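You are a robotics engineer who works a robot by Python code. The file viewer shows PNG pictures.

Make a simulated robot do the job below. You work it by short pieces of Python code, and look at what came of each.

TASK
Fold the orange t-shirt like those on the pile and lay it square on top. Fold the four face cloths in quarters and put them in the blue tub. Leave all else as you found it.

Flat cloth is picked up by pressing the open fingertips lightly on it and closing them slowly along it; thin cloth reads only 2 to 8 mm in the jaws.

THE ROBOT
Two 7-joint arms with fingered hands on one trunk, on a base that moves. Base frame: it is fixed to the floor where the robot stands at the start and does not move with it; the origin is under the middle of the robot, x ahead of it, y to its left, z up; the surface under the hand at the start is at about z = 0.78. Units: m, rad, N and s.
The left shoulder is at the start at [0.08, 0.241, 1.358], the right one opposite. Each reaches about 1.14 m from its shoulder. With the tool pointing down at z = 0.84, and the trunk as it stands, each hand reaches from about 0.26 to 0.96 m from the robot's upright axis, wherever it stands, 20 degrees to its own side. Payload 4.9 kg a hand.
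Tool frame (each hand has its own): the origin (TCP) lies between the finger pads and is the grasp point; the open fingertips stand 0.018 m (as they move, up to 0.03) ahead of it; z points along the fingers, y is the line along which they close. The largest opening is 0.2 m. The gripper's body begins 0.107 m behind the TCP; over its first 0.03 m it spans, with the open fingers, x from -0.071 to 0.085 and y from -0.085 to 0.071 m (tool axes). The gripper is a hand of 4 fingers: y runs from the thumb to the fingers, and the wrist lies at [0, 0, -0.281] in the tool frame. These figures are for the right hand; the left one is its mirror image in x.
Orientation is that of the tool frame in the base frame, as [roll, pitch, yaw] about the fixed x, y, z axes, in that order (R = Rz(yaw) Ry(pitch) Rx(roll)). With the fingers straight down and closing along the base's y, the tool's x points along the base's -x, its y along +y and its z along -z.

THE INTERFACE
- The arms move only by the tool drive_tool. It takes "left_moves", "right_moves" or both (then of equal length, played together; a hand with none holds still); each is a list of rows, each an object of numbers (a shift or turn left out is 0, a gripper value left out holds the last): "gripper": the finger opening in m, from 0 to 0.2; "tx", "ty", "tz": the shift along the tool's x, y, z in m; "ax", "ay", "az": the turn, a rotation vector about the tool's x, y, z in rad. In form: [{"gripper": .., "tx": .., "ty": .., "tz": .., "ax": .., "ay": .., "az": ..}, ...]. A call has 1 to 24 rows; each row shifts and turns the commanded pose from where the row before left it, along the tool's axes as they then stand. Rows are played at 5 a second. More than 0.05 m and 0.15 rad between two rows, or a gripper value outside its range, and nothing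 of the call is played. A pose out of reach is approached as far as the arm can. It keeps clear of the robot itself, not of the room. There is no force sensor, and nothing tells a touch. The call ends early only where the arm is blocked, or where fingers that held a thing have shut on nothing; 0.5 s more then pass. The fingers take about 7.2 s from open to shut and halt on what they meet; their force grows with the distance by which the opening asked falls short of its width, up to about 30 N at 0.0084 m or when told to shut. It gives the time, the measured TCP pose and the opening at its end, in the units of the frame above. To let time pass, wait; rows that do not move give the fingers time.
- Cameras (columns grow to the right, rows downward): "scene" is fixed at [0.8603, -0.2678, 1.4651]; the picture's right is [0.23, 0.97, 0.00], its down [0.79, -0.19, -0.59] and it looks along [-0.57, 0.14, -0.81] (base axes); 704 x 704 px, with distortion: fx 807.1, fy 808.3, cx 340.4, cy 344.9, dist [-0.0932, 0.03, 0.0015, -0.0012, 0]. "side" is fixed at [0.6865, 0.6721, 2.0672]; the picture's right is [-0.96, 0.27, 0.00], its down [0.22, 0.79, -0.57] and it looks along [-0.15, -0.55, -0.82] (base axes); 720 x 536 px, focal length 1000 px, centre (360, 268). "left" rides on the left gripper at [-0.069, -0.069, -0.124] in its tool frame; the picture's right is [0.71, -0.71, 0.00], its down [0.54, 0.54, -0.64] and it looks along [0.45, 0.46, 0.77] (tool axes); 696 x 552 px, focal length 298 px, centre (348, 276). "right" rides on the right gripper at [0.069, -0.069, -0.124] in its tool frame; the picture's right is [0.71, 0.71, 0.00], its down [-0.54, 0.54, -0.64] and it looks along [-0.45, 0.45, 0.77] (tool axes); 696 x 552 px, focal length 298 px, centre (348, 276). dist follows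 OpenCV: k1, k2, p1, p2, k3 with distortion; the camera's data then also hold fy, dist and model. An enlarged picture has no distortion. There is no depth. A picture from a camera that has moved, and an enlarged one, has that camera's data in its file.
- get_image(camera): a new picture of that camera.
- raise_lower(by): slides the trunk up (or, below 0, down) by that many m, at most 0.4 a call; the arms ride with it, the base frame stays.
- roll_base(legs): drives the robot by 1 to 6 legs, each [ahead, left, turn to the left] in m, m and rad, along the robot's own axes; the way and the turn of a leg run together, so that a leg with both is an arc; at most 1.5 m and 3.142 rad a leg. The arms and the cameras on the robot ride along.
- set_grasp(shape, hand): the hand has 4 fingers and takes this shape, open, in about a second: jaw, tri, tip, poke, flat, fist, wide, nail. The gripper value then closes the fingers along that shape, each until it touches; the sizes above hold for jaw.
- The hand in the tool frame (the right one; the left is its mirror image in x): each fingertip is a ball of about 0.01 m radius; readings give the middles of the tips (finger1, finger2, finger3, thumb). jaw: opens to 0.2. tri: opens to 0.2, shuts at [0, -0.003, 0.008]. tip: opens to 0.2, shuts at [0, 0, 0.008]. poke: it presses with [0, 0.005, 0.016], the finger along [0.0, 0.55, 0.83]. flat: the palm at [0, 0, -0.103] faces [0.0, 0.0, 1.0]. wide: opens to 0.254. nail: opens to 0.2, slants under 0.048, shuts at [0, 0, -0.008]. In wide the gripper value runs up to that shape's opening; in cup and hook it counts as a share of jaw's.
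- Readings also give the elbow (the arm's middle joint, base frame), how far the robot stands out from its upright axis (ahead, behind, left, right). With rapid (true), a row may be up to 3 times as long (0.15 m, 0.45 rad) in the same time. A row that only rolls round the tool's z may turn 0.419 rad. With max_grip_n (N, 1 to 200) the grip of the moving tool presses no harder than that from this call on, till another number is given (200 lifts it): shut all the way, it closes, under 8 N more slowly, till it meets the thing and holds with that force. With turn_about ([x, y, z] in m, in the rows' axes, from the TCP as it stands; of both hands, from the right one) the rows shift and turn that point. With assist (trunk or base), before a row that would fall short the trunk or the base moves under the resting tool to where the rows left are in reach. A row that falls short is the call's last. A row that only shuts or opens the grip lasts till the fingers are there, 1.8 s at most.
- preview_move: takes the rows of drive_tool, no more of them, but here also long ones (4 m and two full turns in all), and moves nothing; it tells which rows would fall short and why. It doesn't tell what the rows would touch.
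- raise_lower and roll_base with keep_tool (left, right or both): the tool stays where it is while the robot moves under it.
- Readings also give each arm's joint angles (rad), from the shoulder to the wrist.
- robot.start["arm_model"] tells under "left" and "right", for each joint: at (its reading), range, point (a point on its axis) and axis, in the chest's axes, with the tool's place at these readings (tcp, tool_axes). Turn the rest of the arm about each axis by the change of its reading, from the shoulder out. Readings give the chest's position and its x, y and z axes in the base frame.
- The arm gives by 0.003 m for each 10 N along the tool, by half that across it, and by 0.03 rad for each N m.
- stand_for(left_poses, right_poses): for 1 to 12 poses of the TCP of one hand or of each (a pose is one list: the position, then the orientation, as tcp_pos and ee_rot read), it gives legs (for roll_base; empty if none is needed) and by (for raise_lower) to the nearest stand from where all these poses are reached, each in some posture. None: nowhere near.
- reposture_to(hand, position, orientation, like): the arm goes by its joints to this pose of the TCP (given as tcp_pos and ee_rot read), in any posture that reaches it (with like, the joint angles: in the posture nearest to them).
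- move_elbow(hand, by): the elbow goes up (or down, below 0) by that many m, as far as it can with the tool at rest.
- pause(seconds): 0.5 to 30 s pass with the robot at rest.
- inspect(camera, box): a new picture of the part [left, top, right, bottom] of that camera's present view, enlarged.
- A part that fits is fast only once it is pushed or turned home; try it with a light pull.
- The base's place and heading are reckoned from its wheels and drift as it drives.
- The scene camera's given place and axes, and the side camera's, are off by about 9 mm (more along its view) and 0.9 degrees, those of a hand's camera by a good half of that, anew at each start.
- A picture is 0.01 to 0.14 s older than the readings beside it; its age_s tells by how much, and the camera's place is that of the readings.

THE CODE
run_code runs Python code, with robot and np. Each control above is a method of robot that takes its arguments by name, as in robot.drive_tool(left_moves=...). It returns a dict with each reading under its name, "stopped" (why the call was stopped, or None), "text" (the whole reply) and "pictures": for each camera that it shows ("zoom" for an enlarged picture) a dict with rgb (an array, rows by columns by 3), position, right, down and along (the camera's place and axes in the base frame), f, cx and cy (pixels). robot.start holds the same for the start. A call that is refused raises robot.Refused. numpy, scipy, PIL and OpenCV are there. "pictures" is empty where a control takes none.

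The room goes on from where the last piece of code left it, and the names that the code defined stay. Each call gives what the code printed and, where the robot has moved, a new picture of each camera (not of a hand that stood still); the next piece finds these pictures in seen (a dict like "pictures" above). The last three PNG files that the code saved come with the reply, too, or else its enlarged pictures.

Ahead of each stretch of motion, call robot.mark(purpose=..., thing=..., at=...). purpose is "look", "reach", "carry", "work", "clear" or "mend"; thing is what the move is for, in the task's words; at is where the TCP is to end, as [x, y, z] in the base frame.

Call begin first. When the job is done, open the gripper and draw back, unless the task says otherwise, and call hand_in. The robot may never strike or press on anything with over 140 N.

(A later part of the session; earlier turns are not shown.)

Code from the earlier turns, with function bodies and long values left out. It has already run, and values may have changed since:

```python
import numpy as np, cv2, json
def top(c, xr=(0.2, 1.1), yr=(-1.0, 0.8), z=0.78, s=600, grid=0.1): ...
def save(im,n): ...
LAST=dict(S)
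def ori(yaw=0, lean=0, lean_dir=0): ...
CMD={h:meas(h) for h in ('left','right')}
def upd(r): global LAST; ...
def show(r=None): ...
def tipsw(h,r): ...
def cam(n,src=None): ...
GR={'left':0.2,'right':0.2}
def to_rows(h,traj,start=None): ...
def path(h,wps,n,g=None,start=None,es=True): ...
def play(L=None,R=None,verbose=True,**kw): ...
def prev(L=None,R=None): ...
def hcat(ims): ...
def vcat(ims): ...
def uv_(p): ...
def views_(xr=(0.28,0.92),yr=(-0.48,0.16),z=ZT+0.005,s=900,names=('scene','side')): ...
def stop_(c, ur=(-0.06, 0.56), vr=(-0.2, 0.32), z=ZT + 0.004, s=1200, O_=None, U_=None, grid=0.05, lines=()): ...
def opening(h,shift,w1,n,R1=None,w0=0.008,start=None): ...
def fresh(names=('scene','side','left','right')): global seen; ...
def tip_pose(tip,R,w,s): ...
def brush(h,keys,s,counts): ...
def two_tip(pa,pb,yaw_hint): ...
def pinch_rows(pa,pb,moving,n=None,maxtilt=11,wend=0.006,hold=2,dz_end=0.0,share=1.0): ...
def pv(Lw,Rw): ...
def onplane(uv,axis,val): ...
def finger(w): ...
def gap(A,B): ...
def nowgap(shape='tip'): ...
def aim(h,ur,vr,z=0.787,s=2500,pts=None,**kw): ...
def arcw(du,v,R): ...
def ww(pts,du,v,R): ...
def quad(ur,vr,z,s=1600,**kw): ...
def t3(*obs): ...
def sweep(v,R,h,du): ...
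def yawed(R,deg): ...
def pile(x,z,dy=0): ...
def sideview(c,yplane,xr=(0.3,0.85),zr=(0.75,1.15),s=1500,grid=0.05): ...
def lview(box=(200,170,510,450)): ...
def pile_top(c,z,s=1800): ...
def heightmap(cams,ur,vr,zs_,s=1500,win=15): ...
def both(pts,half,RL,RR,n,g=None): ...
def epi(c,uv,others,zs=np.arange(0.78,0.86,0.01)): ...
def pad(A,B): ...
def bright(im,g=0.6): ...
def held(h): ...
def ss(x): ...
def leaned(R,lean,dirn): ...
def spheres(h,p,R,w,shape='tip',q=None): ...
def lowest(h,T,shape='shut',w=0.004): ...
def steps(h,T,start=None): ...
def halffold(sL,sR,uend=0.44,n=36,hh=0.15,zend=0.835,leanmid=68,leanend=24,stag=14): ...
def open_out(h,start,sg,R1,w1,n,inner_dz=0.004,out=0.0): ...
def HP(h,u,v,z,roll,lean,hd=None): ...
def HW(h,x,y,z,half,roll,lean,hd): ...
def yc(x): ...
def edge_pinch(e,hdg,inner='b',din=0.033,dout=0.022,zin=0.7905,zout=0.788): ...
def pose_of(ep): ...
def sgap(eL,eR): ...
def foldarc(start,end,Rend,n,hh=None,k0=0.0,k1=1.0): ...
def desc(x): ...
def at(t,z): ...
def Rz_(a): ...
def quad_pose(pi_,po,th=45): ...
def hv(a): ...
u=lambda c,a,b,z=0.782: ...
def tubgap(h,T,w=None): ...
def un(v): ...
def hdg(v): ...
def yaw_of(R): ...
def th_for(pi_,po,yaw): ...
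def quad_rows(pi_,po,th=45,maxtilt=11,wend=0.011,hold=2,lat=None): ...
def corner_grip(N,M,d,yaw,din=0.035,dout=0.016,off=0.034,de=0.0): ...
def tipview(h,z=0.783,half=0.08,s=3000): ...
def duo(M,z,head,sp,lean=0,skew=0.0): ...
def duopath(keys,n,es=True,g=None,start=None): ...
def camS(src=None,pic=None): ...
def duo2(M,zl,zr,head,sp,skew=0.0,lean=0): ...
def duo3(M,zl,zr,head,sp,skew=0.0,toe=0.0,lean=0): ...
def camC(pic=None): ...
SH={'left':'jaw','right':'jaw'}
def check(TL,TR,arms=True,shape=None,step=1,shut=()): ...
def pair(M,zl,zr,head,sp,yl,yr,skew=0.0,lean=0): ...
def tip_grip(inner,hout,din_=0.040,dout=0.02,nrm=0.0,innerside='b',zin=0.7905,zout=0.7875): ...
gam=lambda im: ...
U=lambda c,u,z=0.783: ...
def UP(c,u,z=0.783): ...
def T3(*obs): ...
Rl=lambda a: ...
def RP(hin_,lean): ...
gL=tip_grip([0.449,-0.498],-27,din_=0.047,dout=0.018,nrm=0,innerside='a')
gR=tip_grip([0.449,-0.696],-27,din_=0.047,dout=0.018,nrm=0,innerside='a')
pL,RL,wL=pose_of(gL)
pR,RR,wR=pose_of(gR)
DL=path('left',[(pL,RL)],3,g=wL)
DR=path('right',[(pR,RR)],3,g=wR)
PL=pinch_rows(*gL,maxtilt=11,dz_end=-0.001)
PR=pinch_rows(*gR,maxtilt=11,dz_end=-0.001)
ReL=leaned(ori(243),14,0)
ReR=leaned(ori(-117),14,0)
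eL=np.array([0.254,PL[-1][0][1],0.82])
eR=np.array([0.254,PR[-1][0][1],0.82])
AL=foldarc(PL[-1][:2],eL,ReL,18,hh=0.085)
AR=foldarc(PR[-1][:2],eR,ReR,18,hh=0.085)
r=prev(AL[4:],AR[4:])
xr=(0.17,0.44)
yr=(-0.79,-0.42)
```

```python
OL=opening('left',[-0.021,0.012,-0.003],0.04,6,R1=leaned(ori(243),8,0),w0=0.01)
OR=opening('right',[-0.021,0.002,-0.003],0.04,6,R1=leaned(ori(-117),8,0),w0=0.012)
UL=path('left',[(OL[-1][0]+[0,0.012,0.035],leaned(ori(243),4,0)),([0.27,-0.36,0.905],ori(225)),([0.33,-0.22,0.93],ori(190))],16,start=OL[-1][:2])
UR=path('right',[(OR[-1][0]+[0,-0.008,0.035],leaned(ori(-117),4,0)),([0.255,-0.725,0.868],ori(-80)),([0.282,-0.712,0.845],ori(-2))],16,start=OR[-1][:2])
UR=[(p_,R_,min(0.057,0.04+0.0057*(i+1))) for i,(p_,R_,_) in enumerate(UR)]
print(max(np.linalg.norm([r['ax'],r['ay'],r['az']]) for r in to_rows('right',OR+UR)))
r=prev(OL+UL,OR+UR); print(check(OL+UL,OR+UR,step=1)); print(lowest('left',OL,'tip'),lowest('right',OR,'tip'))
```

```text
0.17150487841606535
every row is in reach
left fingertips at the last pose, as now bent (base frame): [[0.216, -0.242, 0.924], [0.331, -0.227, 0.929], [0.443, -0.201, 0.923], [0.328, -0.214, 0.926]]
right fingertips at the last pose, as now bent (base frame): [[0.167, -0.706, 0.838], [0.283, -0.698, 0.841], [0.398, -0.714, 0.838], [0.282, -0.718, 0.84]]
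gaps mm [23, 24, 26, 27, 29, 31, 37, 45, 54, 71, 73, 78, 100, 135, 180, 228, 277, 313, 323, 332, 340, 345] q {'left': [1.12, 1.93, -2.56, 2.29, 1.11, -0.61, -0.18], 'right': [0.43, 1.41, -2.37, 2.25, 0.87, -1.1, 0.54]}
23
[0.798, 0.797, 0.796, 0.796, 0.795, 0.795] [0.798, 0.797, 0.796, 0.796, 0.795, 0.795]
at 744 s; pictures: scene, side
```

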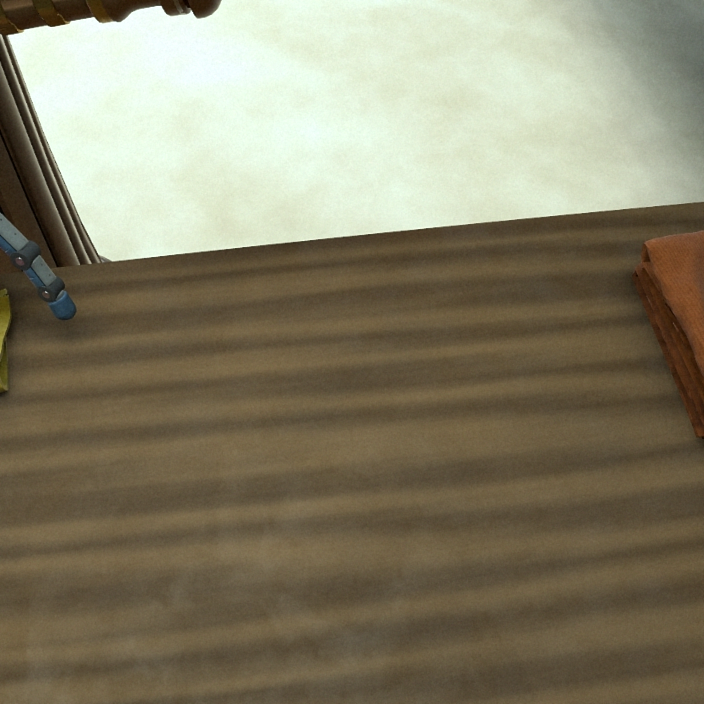

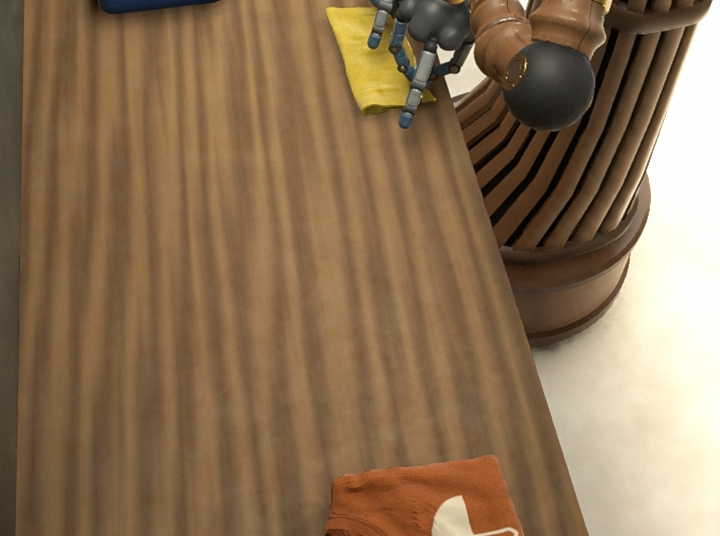

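```python
UL=path('left',[(OL[-1][0]+[0,0.012,0.035],leaned(ori(243),4,0)),([0.27,-0.36,0.905],ori(228)),([0.33,-0.22,0.93],ori(200))],19,start=OL[-1][:2])
UR=path('right',[(OR[-1][0]+[0,-0.008,0.035],leaned(ori(-117),4,0)),([0.255,-0.725,0.868],ori(-80)),([0.282,-0.712,0.845],ori(-2))],19,start=OR[-1][:2])
UR=[(p_,R_,min(0.057,0.04+0.0057*(i+1))) for i,(p_,R_,_) in enumerate(UR)]
print(max(np.linalg.norm([r['ax'],r['ay'],r['az']]) for r in to_rows('right',OR+UR))); print(check(OL+UL,OR+UR,step=2))
robot.mark(purpose='clear',thing='yellow face cloth',at=UL[3][0].round(3).tolist())
play(OL+UL[:4],OR+UR[:4]); fresh()
save(vcat([hcat([top(cam('left'),xr,yr,0.786,1600,0.05),top(cam('right'),xr,yr,0.786,1600,0.05)]),top(camS(),xr,yr,0.786,1600,0.05)]),'a3.png')
```

```text
0.14485515124236206
gaps mm [23, 26, 29, 35, 47, 66, 63, 93, 162, 244, 315, 335, 350] q {'left': [1.19, 1.89, -2.5, 2.29, 1.12, -0.68, -0.06], 'right': [0.43, 1.41, -2.37, 2.25, 0.87, -1.1, 0.54]}
23
t 746.9 stopped None
left [ 0.2338 -0.4739  0.8612] err [ 0.1 -1.2  1. ] rot [-0.   0.1  0.1] grip 0.0409 q [1.065, 1.175, -2.457, 2.47, 0.567, -1.433, 1.175]
right [ 0.2375 -0.7149  0.8614] err [ 0.1  1.9 -0.3] rot [-0.3  0.1 -0. ] grip 0.0555 q [0.836, 0.958, -2.283, 2.375, 0.621, -1.621, 2.014]
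left tips [[-0.1467, -0.0002, -0.0128], [-0.0002, 0.0303, 0.008], [0.1459, 0.0001, -0.014], [0.0, -0.0284, 0.008]]
right tips [[0.145, -0.0004, -0.0136], [-0.0002, 0.038, 0.0081], [-0.1459, -0.0005, -0.0137], [-0.0001, -0.0377, 0.009]]
at 747 s; pictures: scene, right, left, side, a3.png
```

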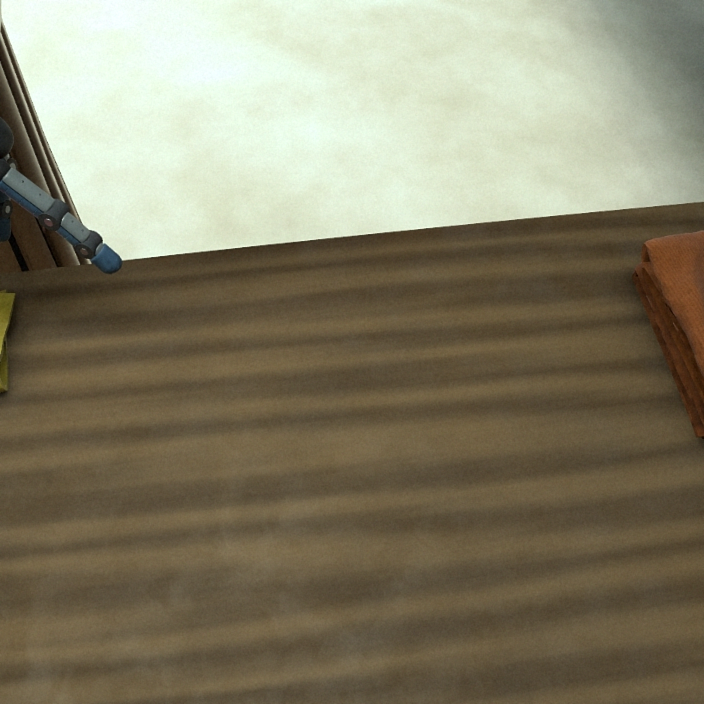

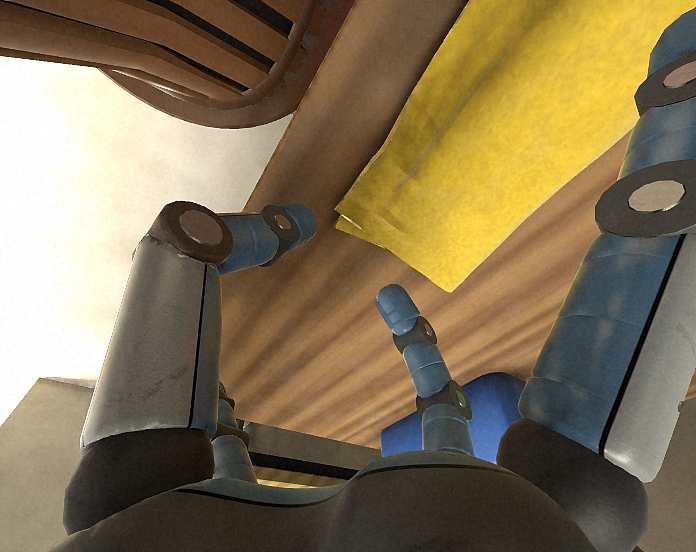

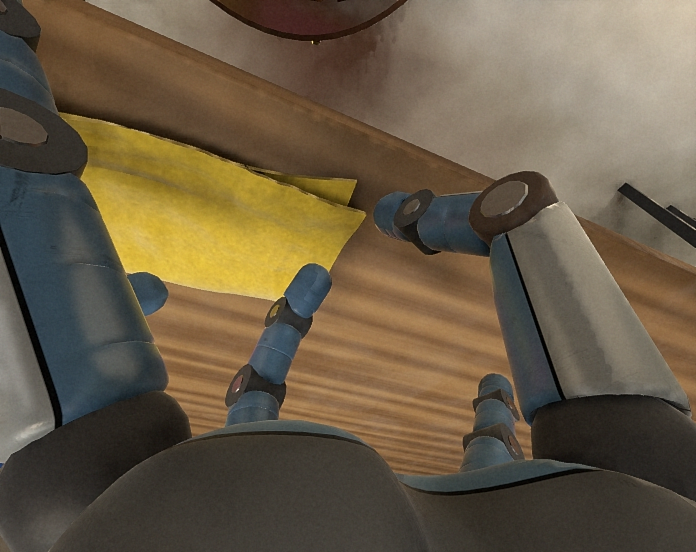

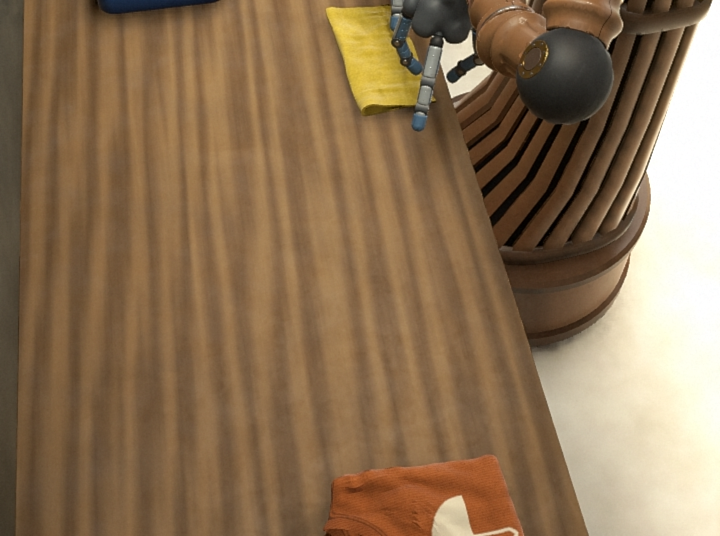

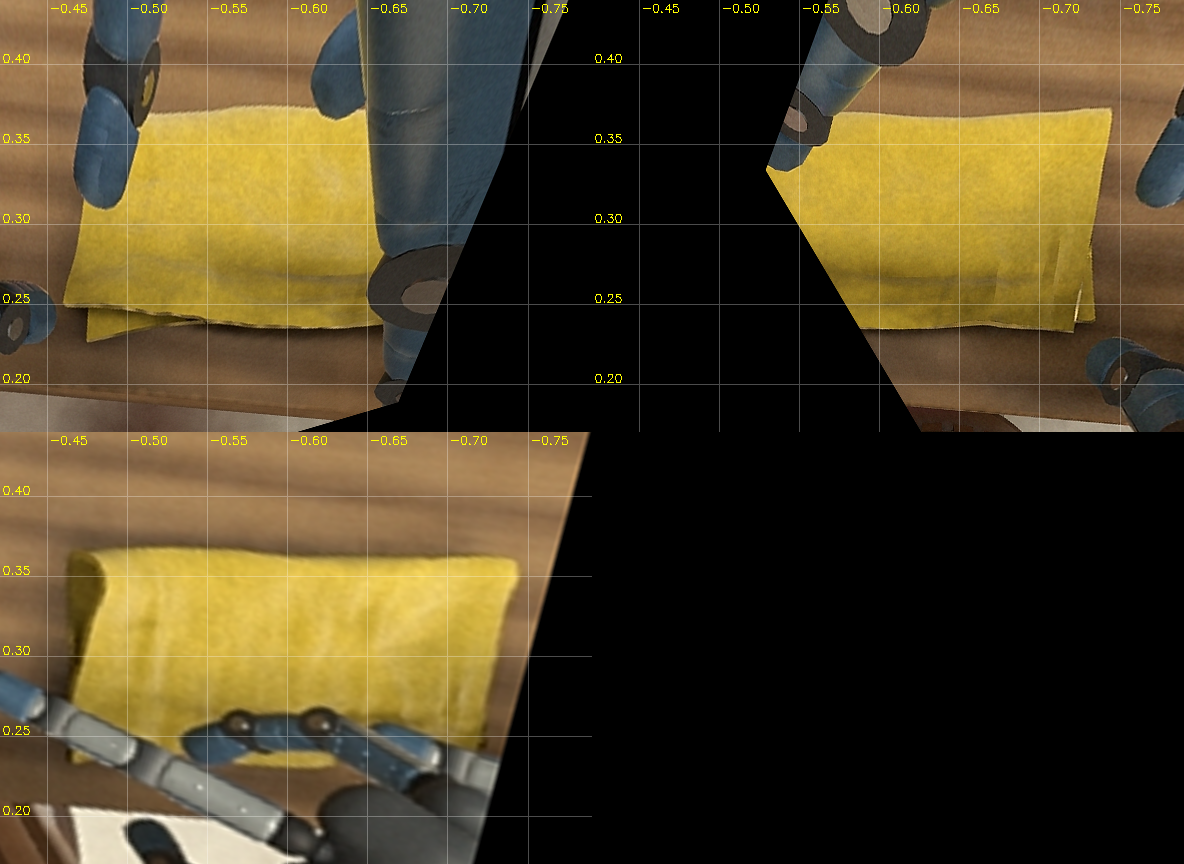

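```python
robot.mark(purpose='reach',thing='yellow face cloth',at=[0.283,-0.71,0.80])
TL=UL[4:]; TR=path('right',[([0.262,-0.722,0.865],ori(-70)),([0.283,-0.711,0.826],ori(-2))],len(TL)+2,g=0.06); TL=TL+[TL[-1]]*2
print(max(np.linalg.norm([r['ax'],r['ay'],r['az']]) for r in to_rows('right',TR)))
r=prev(TL,TR); assert 'every row' in r['text']; print(check(TL,TR,step=2))
play(TL,TR); fresh()
save(tipview('right',0.785,0.09),'a1.png')
```

```text
0.13708107045692783
every row is in reach
left fingertips at the last pose, as now bent (base frame): [[0.192, -0.272, 0.943], [0.34, -0.25, 0.922], [0.466, -0.171, 0.944], [0.319, -0.194, 0.922]]
right fingertips at the last pose, as now bent (base frame): [[0.139, -0.704, 0.838], [0.285, -0.671, 0.817], [0.43, -0.714, 0.838], [0.282, -0.747, 0.816]]
gaps mm [68, 76, 94, 144, 215, 292, 339, 352, 351] q {'left': [1.19, 1.89, -2.5, 2.29, 1.13, -0.69, -0.07], 'right': [0.42, 1.38, -2.39, 2.22, 0.85, -1.09, 0.53]}
68
t 751.2 stopped None
left [ 0.3291 -0.2214  0.9301] err [-0.9 -1.4  0.1] rot [-0.1 -0.   0.2] grip 0.0409 q [1.389, 1.714, -2.32, 2.3, 1.127, -0.929, -0.22]
right [ 0.2839 -0.7084  0.8255] err [ 0.9  2.6 -0.5] rot [-0.2 -0.2 -0.2] grip 0.0592 q [0.403, 1.381, -2.395, 2.211, 0.852, -1.093, 0.55]
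left tips [[-0.1467, -0.0002, -0.0128], [-0.0002, 0.0303, 0.008], [0.1459, 0.0001, -0.014], [0.0, -0.0284, 0.008]]
right tips [[0.145, -0.0004, -0.0136], [0.0003, 0.0399, 0.0083], [-0.1459, -0.0005, -0.0137], [-0.0002, -0.0403, 0.0095]]
at 751 s; pictures: scene, right, left, side, a1.png
```

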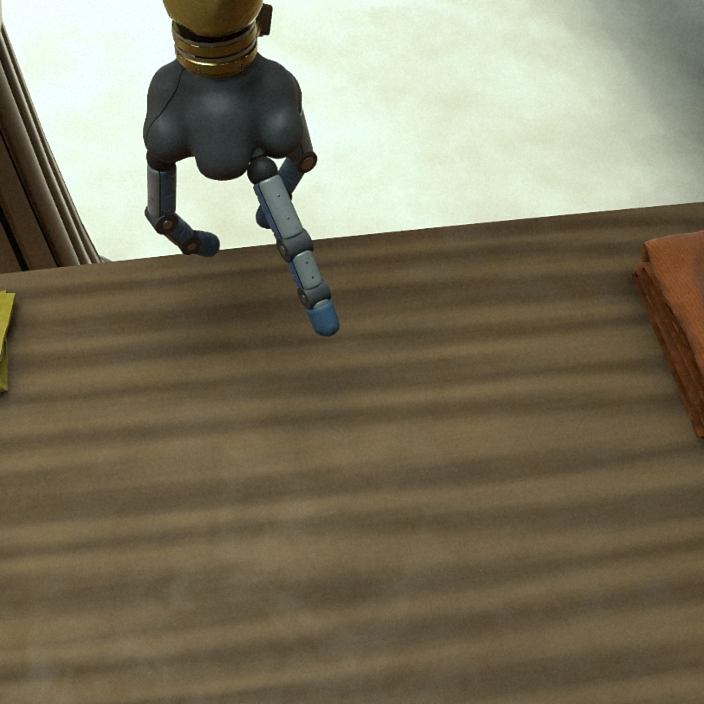

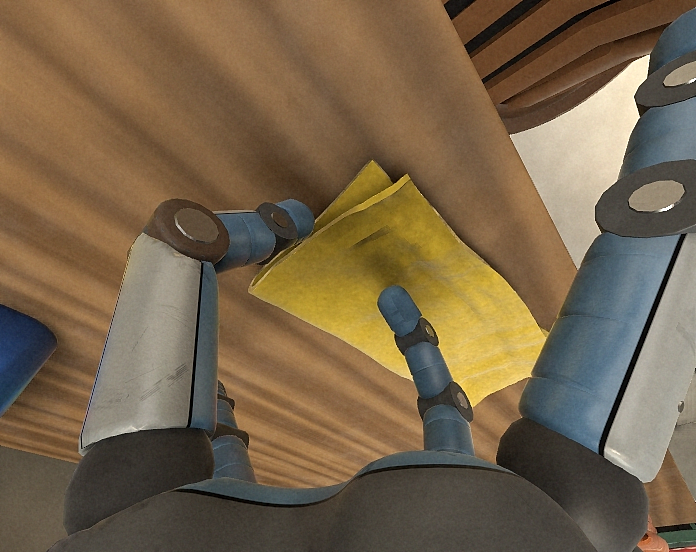

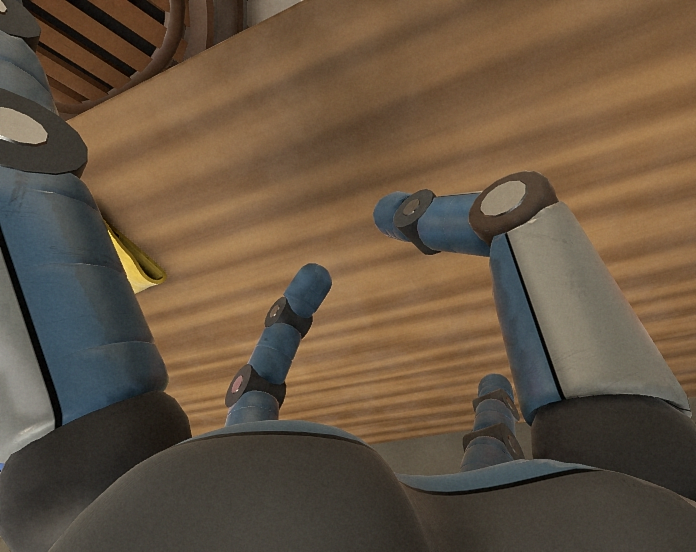

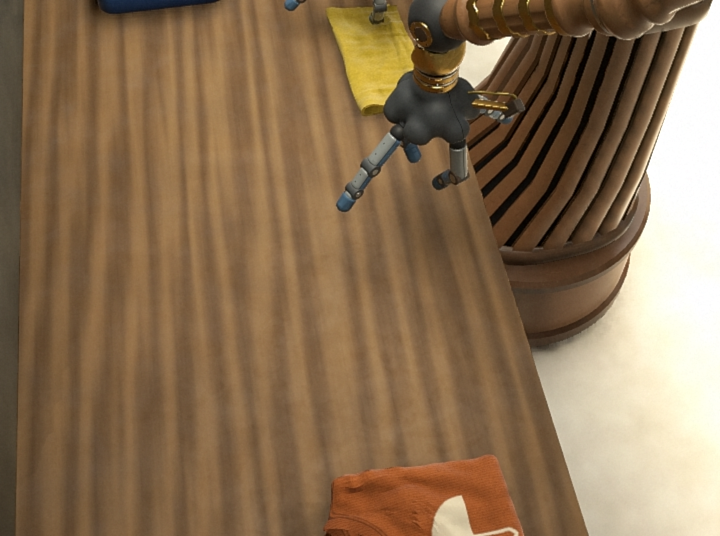

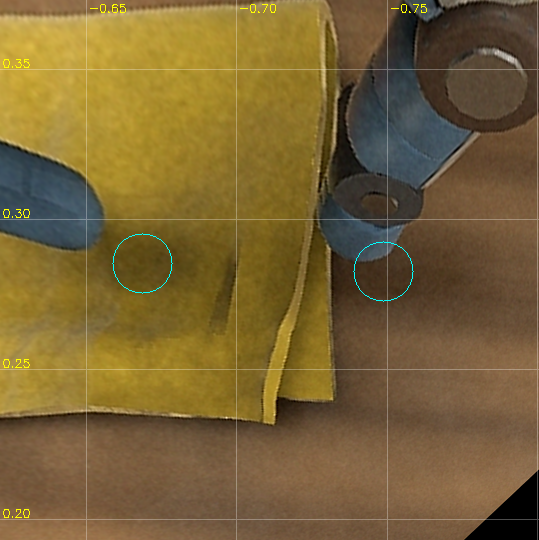

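```python
e=np.array([0.283,-0.733])
ep=edge_pinch(e,88,'b',din=0.064,dout=0.016,zin=0.7925,zout=0.786)
p,R,w=pose_of(ep); print(p,yaw_of(R),w)
T1=path('right',[(p,R)],4); T2=pinch_rows(*ep,maxtilt=15,dz_end=-0.003); print(len(T2))
r=prev(None,T1+T2); assert 'every row' in r['text']
play(None,T1+T2[:6]); fresh()
save(robot.inspect(camera='right',box=[240,130,450,340])['pictures']['zoom']['rgb'],'a2.png')
print(tipsw('right',LAST).round(4))
```

```text
[ 0.2838 -0.7097  0.7972] -1.9999999999999716 0.06026362812631887
15
every row is in reach
right fingertips at the last pose, as now bent (base frame): [[0.14, -0.68, 0.805], [0.287, -0.641, 0.795], [0.431, -0.69, 0.806], [0.284, -0.718, 0.774]]
t 753.7 stopped None
left [ 0.3291 -0.2216  0.9302] err [-0.9 -1.6  0.2] rot [-0.  -0.1  0.1] grip 0.0409 q [1.388, 1.712, -2.321, 2.299, 1.126, -0.929, -0.22]
right [ 0.2856 -0.6941  0.798 ] err [1.3 1.9 2.2] rot [-0.4 -0.3  0. ] grip 0.0167 q [0.464, 1.325, -2.436, 2.169, 0.721, -0.977, 0.531]
right tips [[0.1156, -0.0002, 0.0059], [-0.0001, 0.0109, 0.0034], [-0.1263, -0.0005, 0.0017], [-0.0001, -0.0142, 0.0048]]
[[ 0.1701 -0.6896  0.7915]
 [ 0.2861 -0.6829  0.7959]
 [ 0.4118 -0.6988  0.7969]
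 [ 0.2853 -0.7076  0.7916]]
at 754 s; pictures: scene, right, side, a2.png
```

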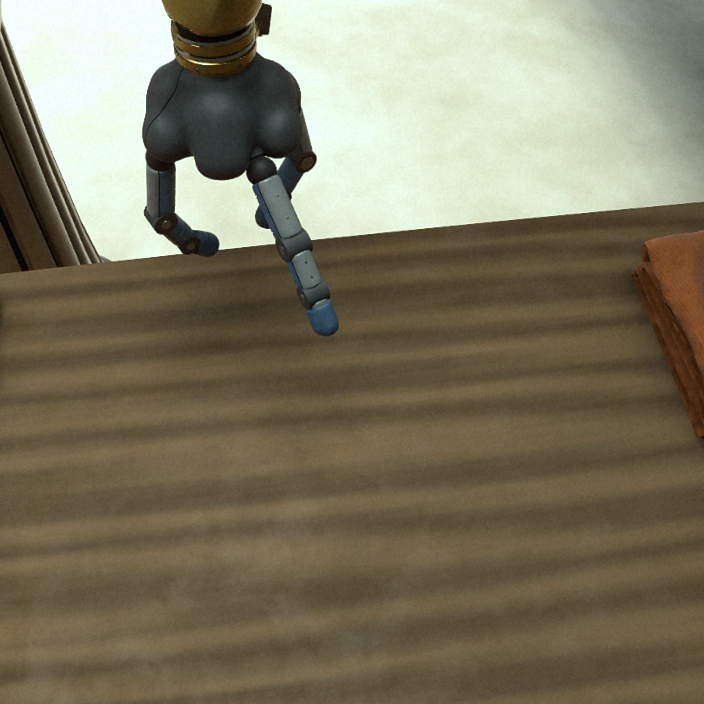

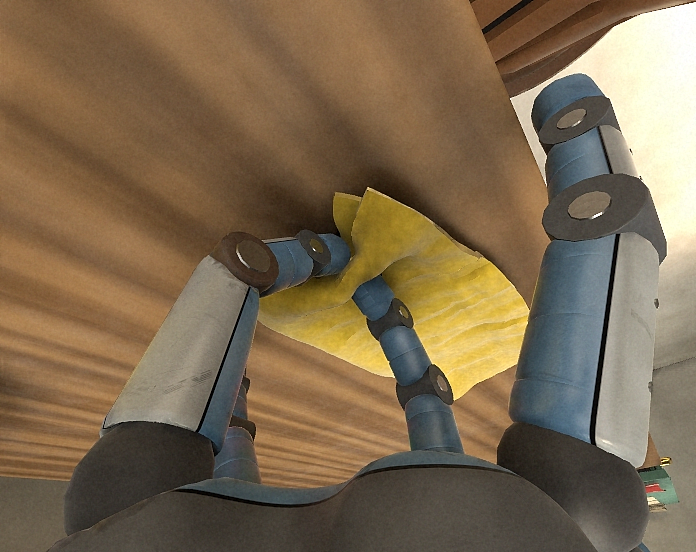

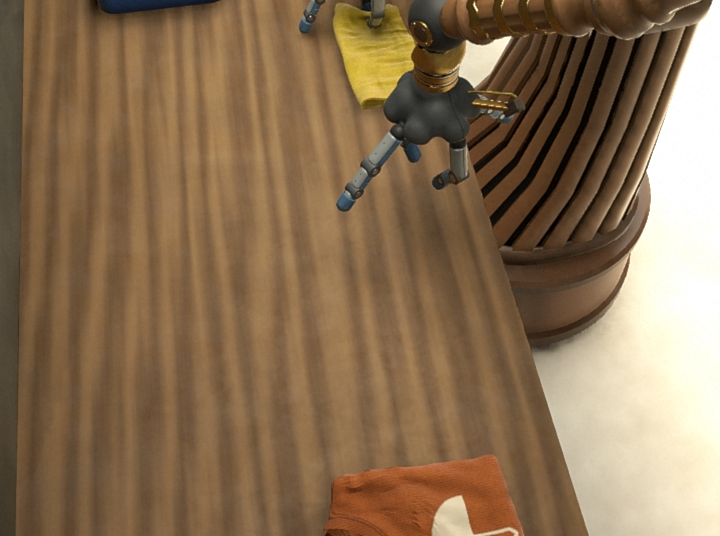

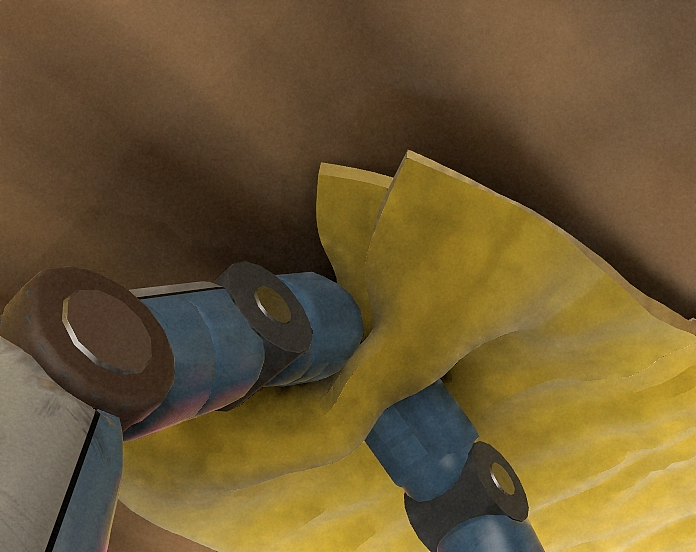

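```python
pc,Rc=CMD['right']
Tc=[(pc+[0,0.0005*i,-0.0003*i],Rc,g) for i,g in enumerate((0.026,0.02,0.014,0.008,0.002,0.0,0.0))]
pe=Tc[-1][0]
endL=np.array([0.285,-0.484]); end=np.r_[endL-0.066*hv(89),0.822]; Rend=leaned(ori(-2),24,-92)
ARC=foldarc((pe,Rc),end,Rend,16,hh=0.078,k0=0.3)
r=prev(None,Tc+ARC); assert 'every row' in r['text']; print(check(None,Tc+ARC,step=3,shut=('right',)))
robot.mark(purpose='work',thing='yellow face cloth',at=end.round(3).tolist())
play(None,Tc+ARC[:4]); fresh()
save(robot.inspect(camera='right',box=[220,90,470,340])['pictures']['zoom']['rgb'],'a2.png')
xr=(0.19,0.42); yr=(-0.75,-0.42)
save(vcat([hcat([top(cam('left'),xr,yr,0.786,1700,0.05),top(cam('right'),xr,yr,0.786,1700,0.05)]),top(camS(),xr,yr,0.786,1700,0.05)]),'a3.png')
```

```text
every row is in reach
right fingertips at the last pose, as now bent (base frame): [[0.166, -0.545, 0.816], [0.285, -0.539, 0.811], [0.408, -0.553, 0.818], [0.284, -0.562, 0.821]]
gaps mm [352, 352, 352, 343, 310, 237, 154, 109, 108] q {'left': [1.38, 1.71, -2.32, 2.29, 1.13, -0.93, -0.22], 'right': [-0.2, 1.28, -2.13, 1.68, 1.39, -1.44, 0.46]}
108
t 757.7 stopped None
left [ 0.3292 -0.2214  0.9302] err [-0.8 -1.4  0.2] rot [-0.1 -0.   0.1] grip 0.0409 q [1.389, 1.716, -2.32, 2.3, 1.127, -0.929, -0.22]
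right [ 0.2848 -0.678   0.8429] err [ 0.5  2.2 -1.1] rot [-0.3 -0.2  0. ] grip 0.022 q [0.445, 1.379, -2.363, 2.246, 0.792, -1.031, 0.552]
right tips [[0.1161, 0.0003, 0.0066], [-0.0001, 0.0095, 0.002], [-0.1155, -0.0002, 0.0061], [0.0008, -0.0118, 0.0042]]
at 758 s; pictures: scene, right, side, a2.png, a3.png
```

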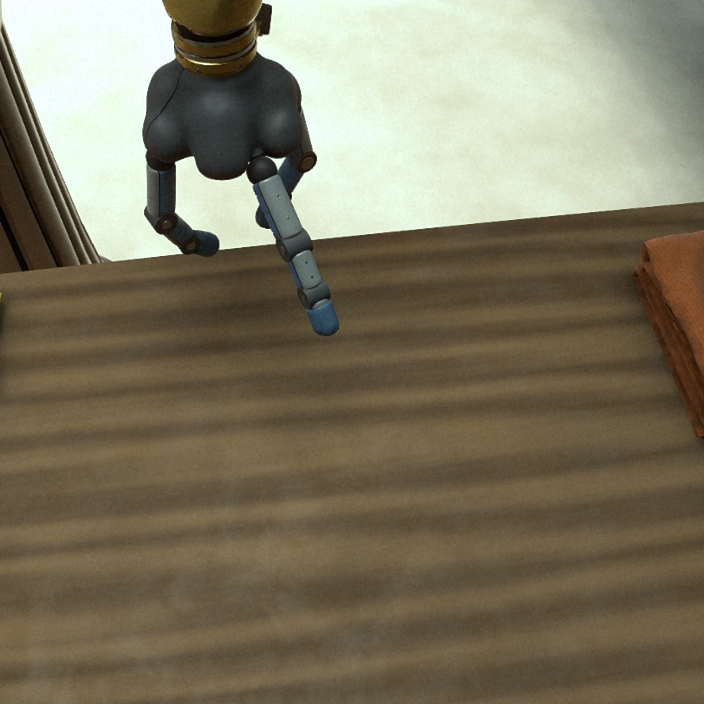

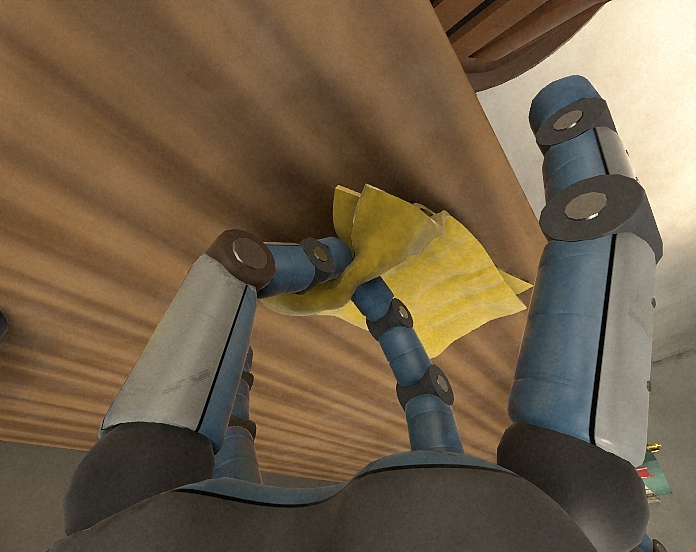

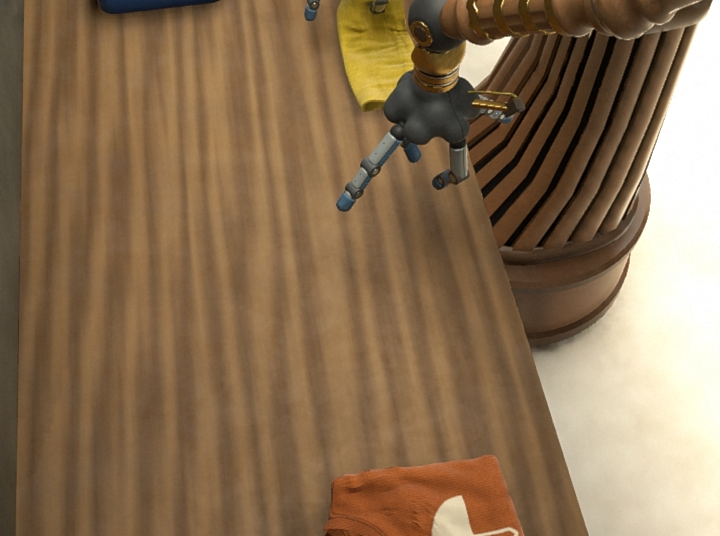

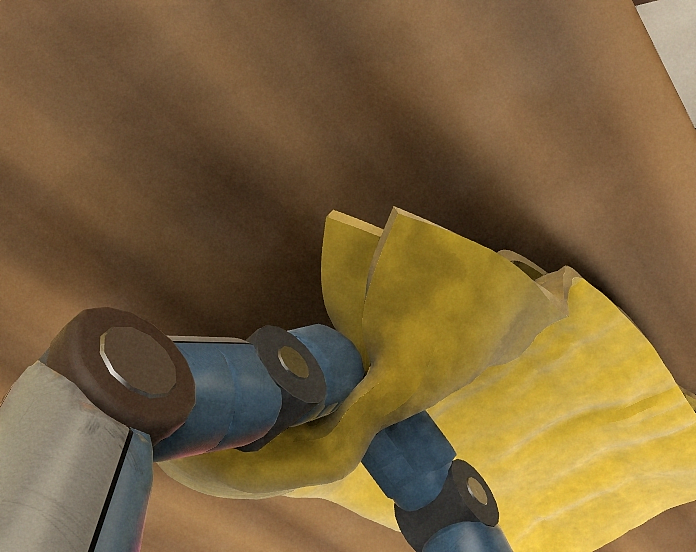

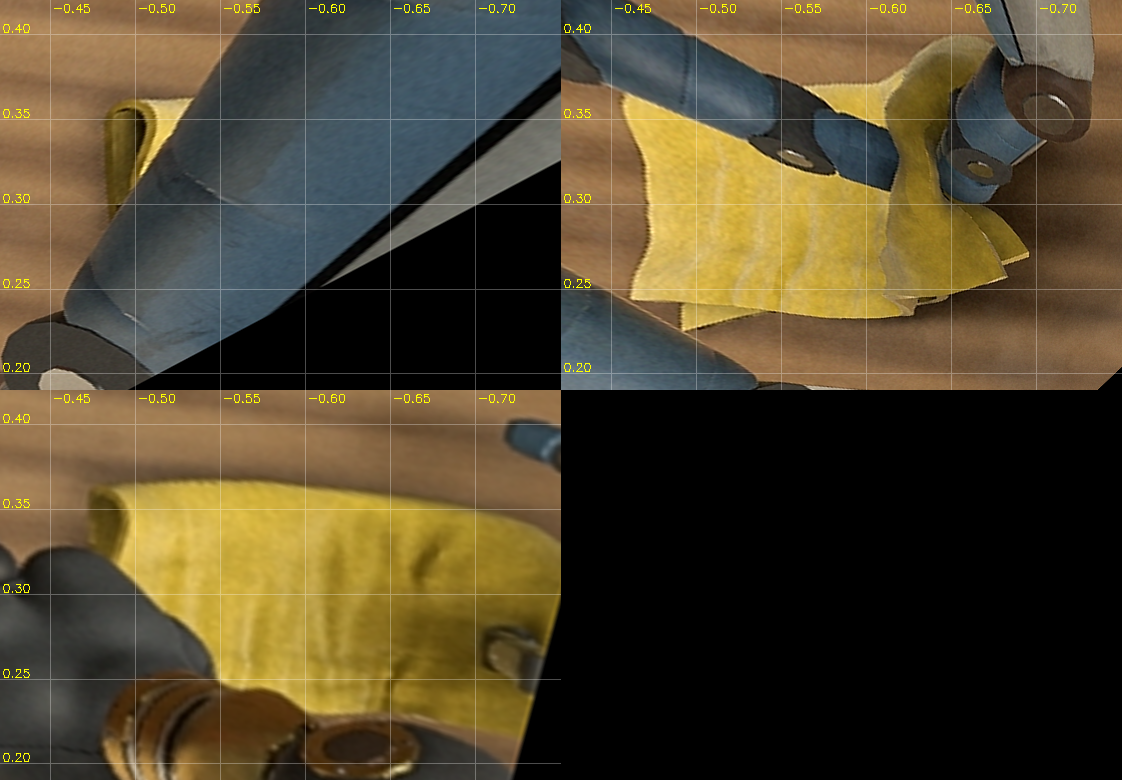

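```python
end=np.array([0.283,-0.552,0.82]); ARC=foldarc((pe,Rc),end,Rend,16,hh=0.079,k0=0.3)
r=prev(None,ARC[4:]); assert 'every row' in r['text']
play(None,ARC[4:]); fresh()
xr=(0.19,0.42); yr=(-0.68,-0.42)
save(hcat([top(cam('right'),xr,yr,0.79,2200,0.05),top(camS(),xr,yr,0.79,2200,0.05)]),'a3.png')
save(robot.inspect(camera='right',box=[200,110,500,410])['pictures']['zoom']['rgb'],'a2.png')
```

```text
every row is in reach
right fingertips at the last pose, as now bent (base frame): [[0.169, -0.549, 0.812], [0.284, -0.542, 0.813], [0.4, -0.557, 0.814], [0.283, -0.562, 0.82]]
t 760.7 stopped None
left [ 0.3292 -0.2212  0.93  ] err [-0.8 -1.2 -0. ] rot [-0.1 -0.   0.1] grip 0.0409 q [1.388, 1.712, -2.321, 2.299, 1.124, -0.929, -0.218]
right [ 0.2833 -0.5496  0.8185] err [ 0.3  2.4 -1.5] rot [ 0. -0.  0.] grip 0.0208 q [-0.206, 1.279, -2.133, 1.67, 1.384, -1.438, 0.468]
right tips [[0.1161, 0.0003, 0.0066], [0.0004, 0.0093, 0.0014], [-0.1155, -0.0002, 0.0061], [-0.0004, -0.0136, 0.0041]]
at 761 s; pictures: scene, right, side, a3.png, a2.png
```

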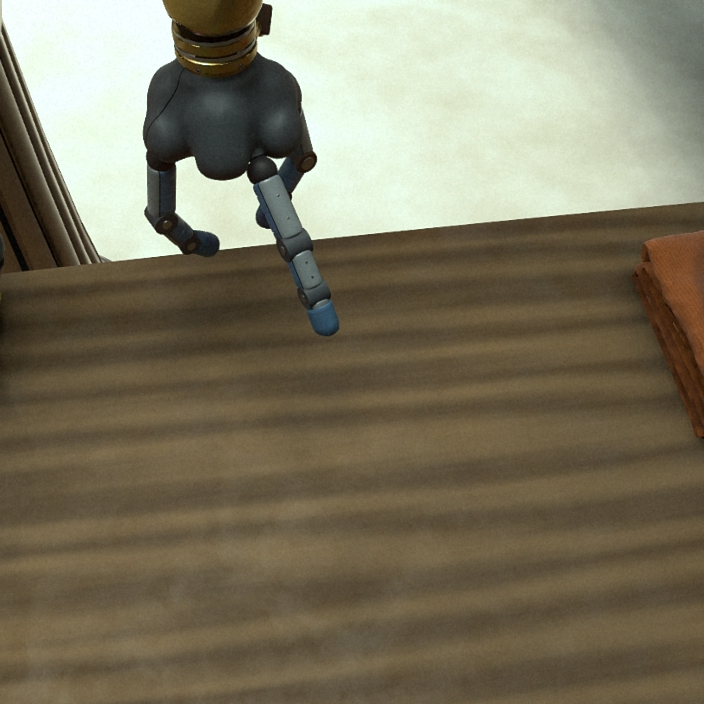

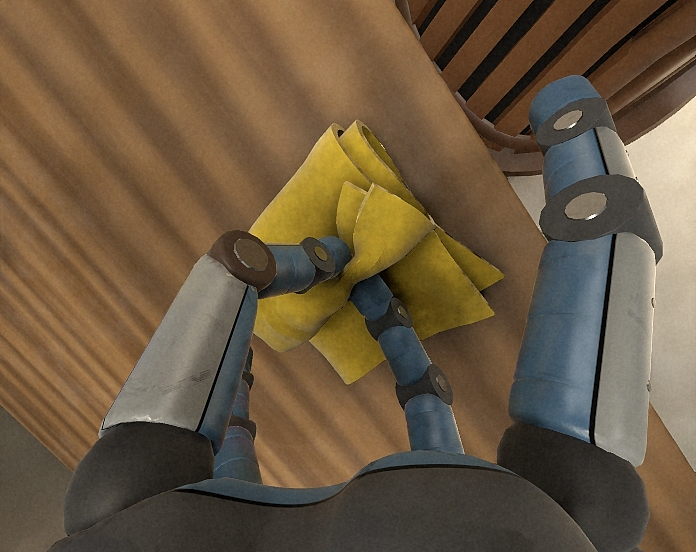

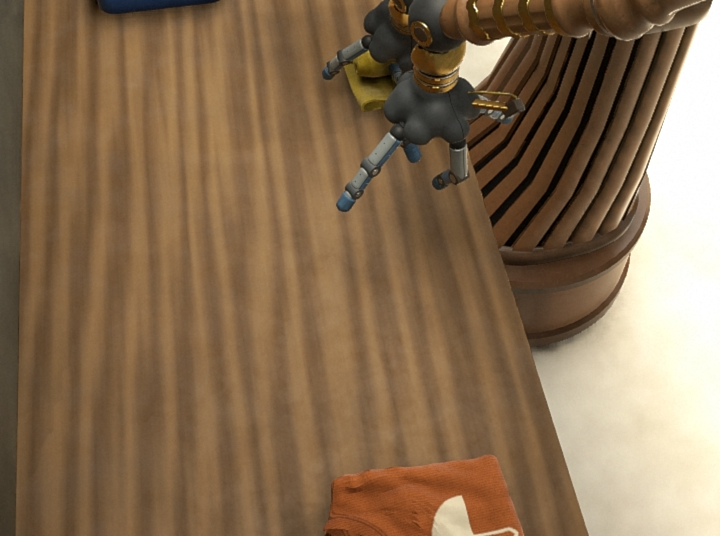

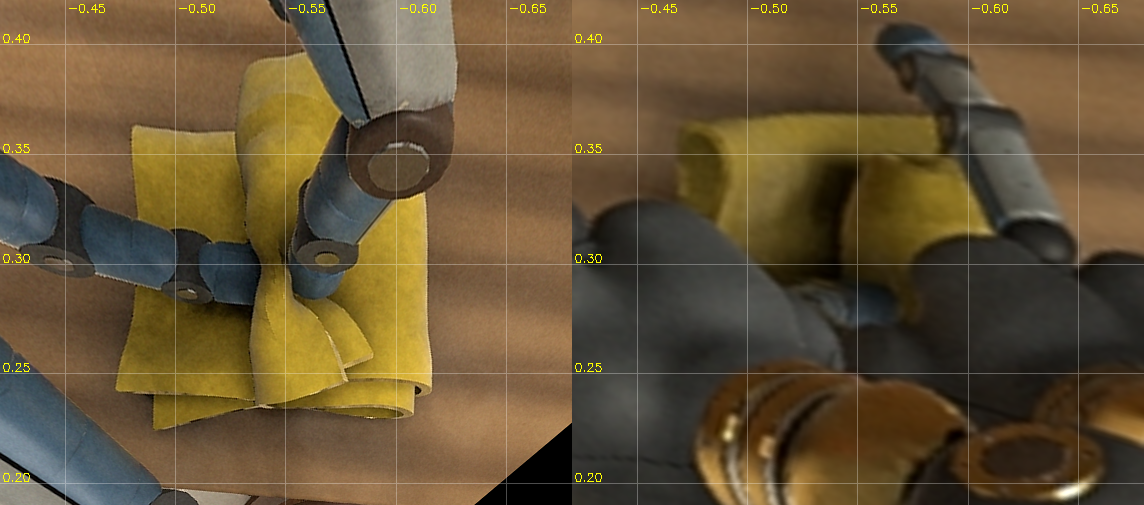

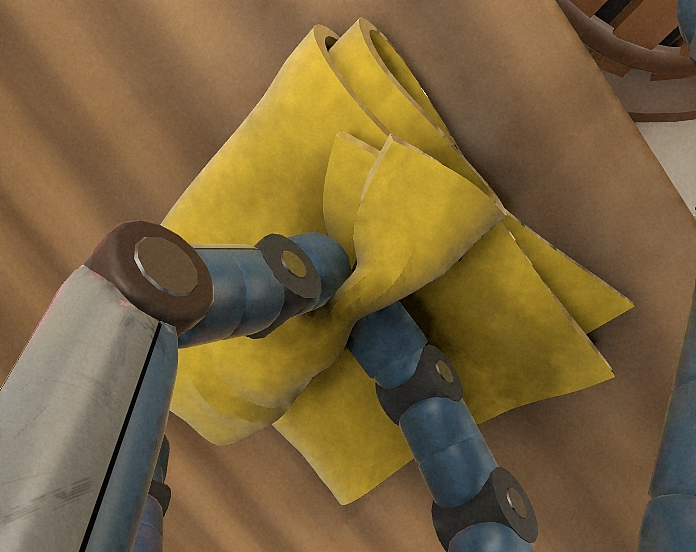

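```python
th0=CMD['right'][0]+Rend@np.array([0,-0.012,0.008])+[0,-0.002,-0.001]; print(th0)
Rl=lambda a: leaned(ori(-2),a,-92)
TB=brush('right',[(th0+[0,0.002,0.001],Rl(19),0.022),(th0+[0.001,0.03,0.003],Rl(9),0.04),(th0+[0.002,0.075,-0.002],Rl(0),0.05)],-1,[3,3,5])
r=prev(None,TB); assert 'every row' in r['text']; print(lowest('right',TB,'tip')); print(check(None,TB,step=2))
robot.mark(purpose='clear',thing='yellow face cloth',at=TB[-1][0].round(3).tolist())
play(None,TB); fresh()
save(hcat([top(cam('right'),xr,yr,0.79,2200,0.05),top(camS(),xr,yr,0.79,2200,0.05)]),'a3.png')
```

```text
[ 0.2825 -0.5682  0.8166]
every row is in reach
right fingertips at the last pose, as now bent (base frame): [[0.172, -0.452, 0.814], [0.287, -0.447, 0.819], [0.403, -0.46, 0.816], [0.286, -0.469, 0.817]]
[0.795, 0.794, 0.793, 0.795, 0.797, 0.8, 0.801, 0.802, 0.803, 0.804, 0.804]
gaps mm [115, 125, 135, 127, 115, 105] q {'left': [1.38, 1.71, -2.32, 2.3, 1.13, -0.93, -0.22], 'right': [-0.1, 1.26, -2.08, 1.78, 1.12, -1.17, 0.53]}
105
t 763.4 stopped None
left [ 0.3291 -0.2212  0.93  ] err [-0.9 -1.2 -0. ] rot [-0.1 -0.   0.1] grip 0.0409 q [1.388, 1.714, -2.32, 2.3, 1.126, -0.929, -0.218]
right [ 0.2868 -0.4559  0.8213] err [ 1.1  2.3 -1.3] rot [-0.3 -0.1  0. ] grip 0.0493 q [-0.12, 1.264, -2.08, 1.768, 1.134, -1.168, 0.531]
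right tips [[0.1457, -0.0003, -0.0131], [-0.0002, 0.0345, 0.008], [-0.1443, -0.0005, -0.0112], [-0.0004, -0.0347, 0.0077]]
at 763 s; pictures: scene, right, side, a3.png
```

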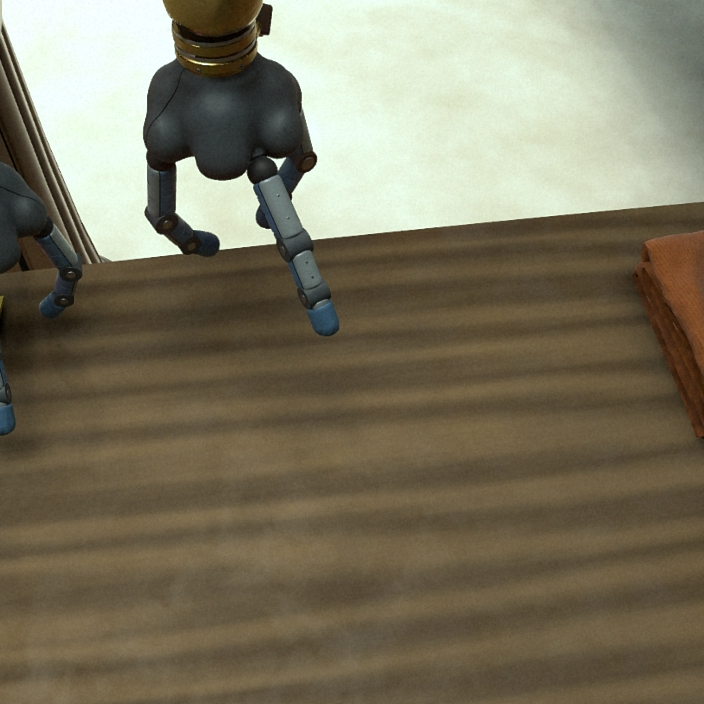

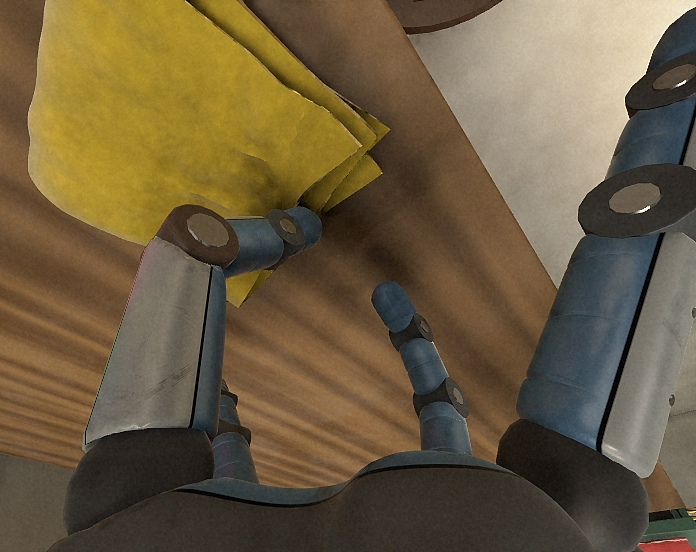

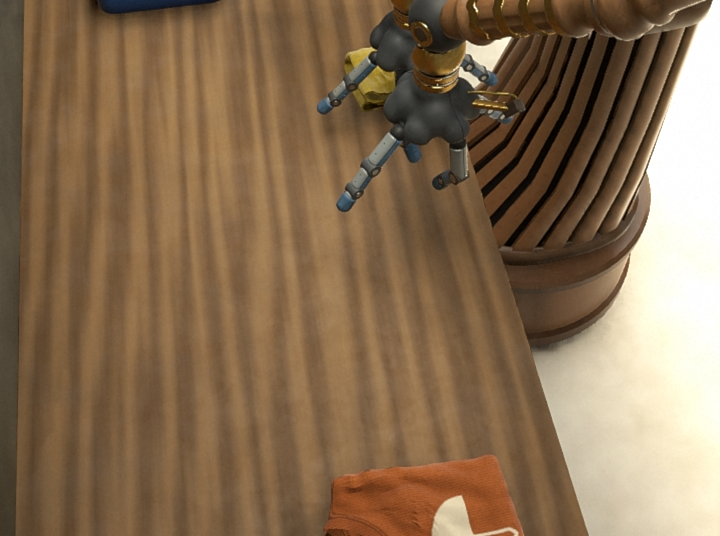

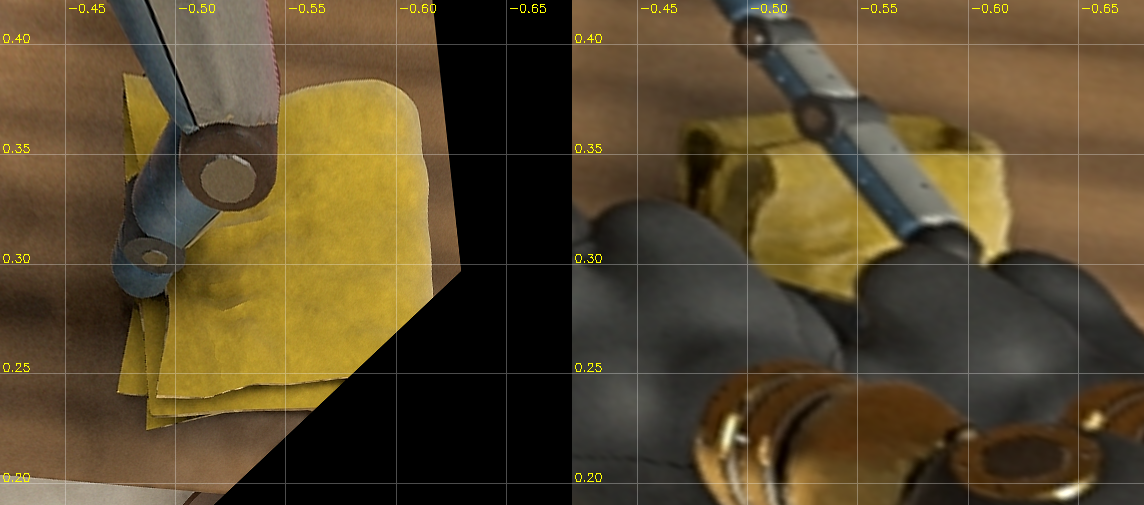

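```python
T=path('right',[([0.287,-0.465,0.86],ori(3)),([0.298,-0.563,0.895],ori(44))],9,g=0.09)
r=prev(None,T); assert 'every row' in r['text']; print(check(None,T,step=2))
robot.mark(purpose='reach',thing='yellow face cloth',at=[0.298,-0.603,0.802])
play(None,T,verbose=False)
upd(robot.set_grasp(shape='jaw',hand='right')); SH['right']='jaw'; GR['right']=0.2; show(); fresh()
save(hcat([top(cam('right'),xr,yr,0.795,2200,0.05),top(camS(),xr,yr,0.795,2200,0.05)]),'a3.png')
```

```text
every row is in reach
right fingertips at the last pose, as now bent (base frame): [[0.193, -0.662, 0.907], [0.274, -0.536, 0.886], [0.402, -0.461, 0.905], [0.323, -0.586, 0.886]]
gaps mm [107, 121, 146, 167, 175] q {'left': [1.38, 1.72, -2.32, 2.3, 1.13, -0.93, -0.22], 'right': [0.06, 1.52, -2.2, 2.1, 1.17, -1.07, -0.18]}
107
t 766.6 stopped None
left [ 0.3292 -0.2212  0.93  ] err [-0.8 -1.2 -0. ] rot [-0.1 -0.   0.1] grip 0.0409 q [1.389, 1.714, -2.32, 2.3, 1.127, -0.929, -0.22]
right [ 0.2988 -0.5604  0.8935] err [ 0.8  2.6 -1.5] rot [-0.  -0.  -0.2] grip 0.1907 q [0.058, 1.51, -2.194, 2.089, 1.169, -1.075, -0.175]
at 767 s; pictures: scene, right, side, a3.png
```

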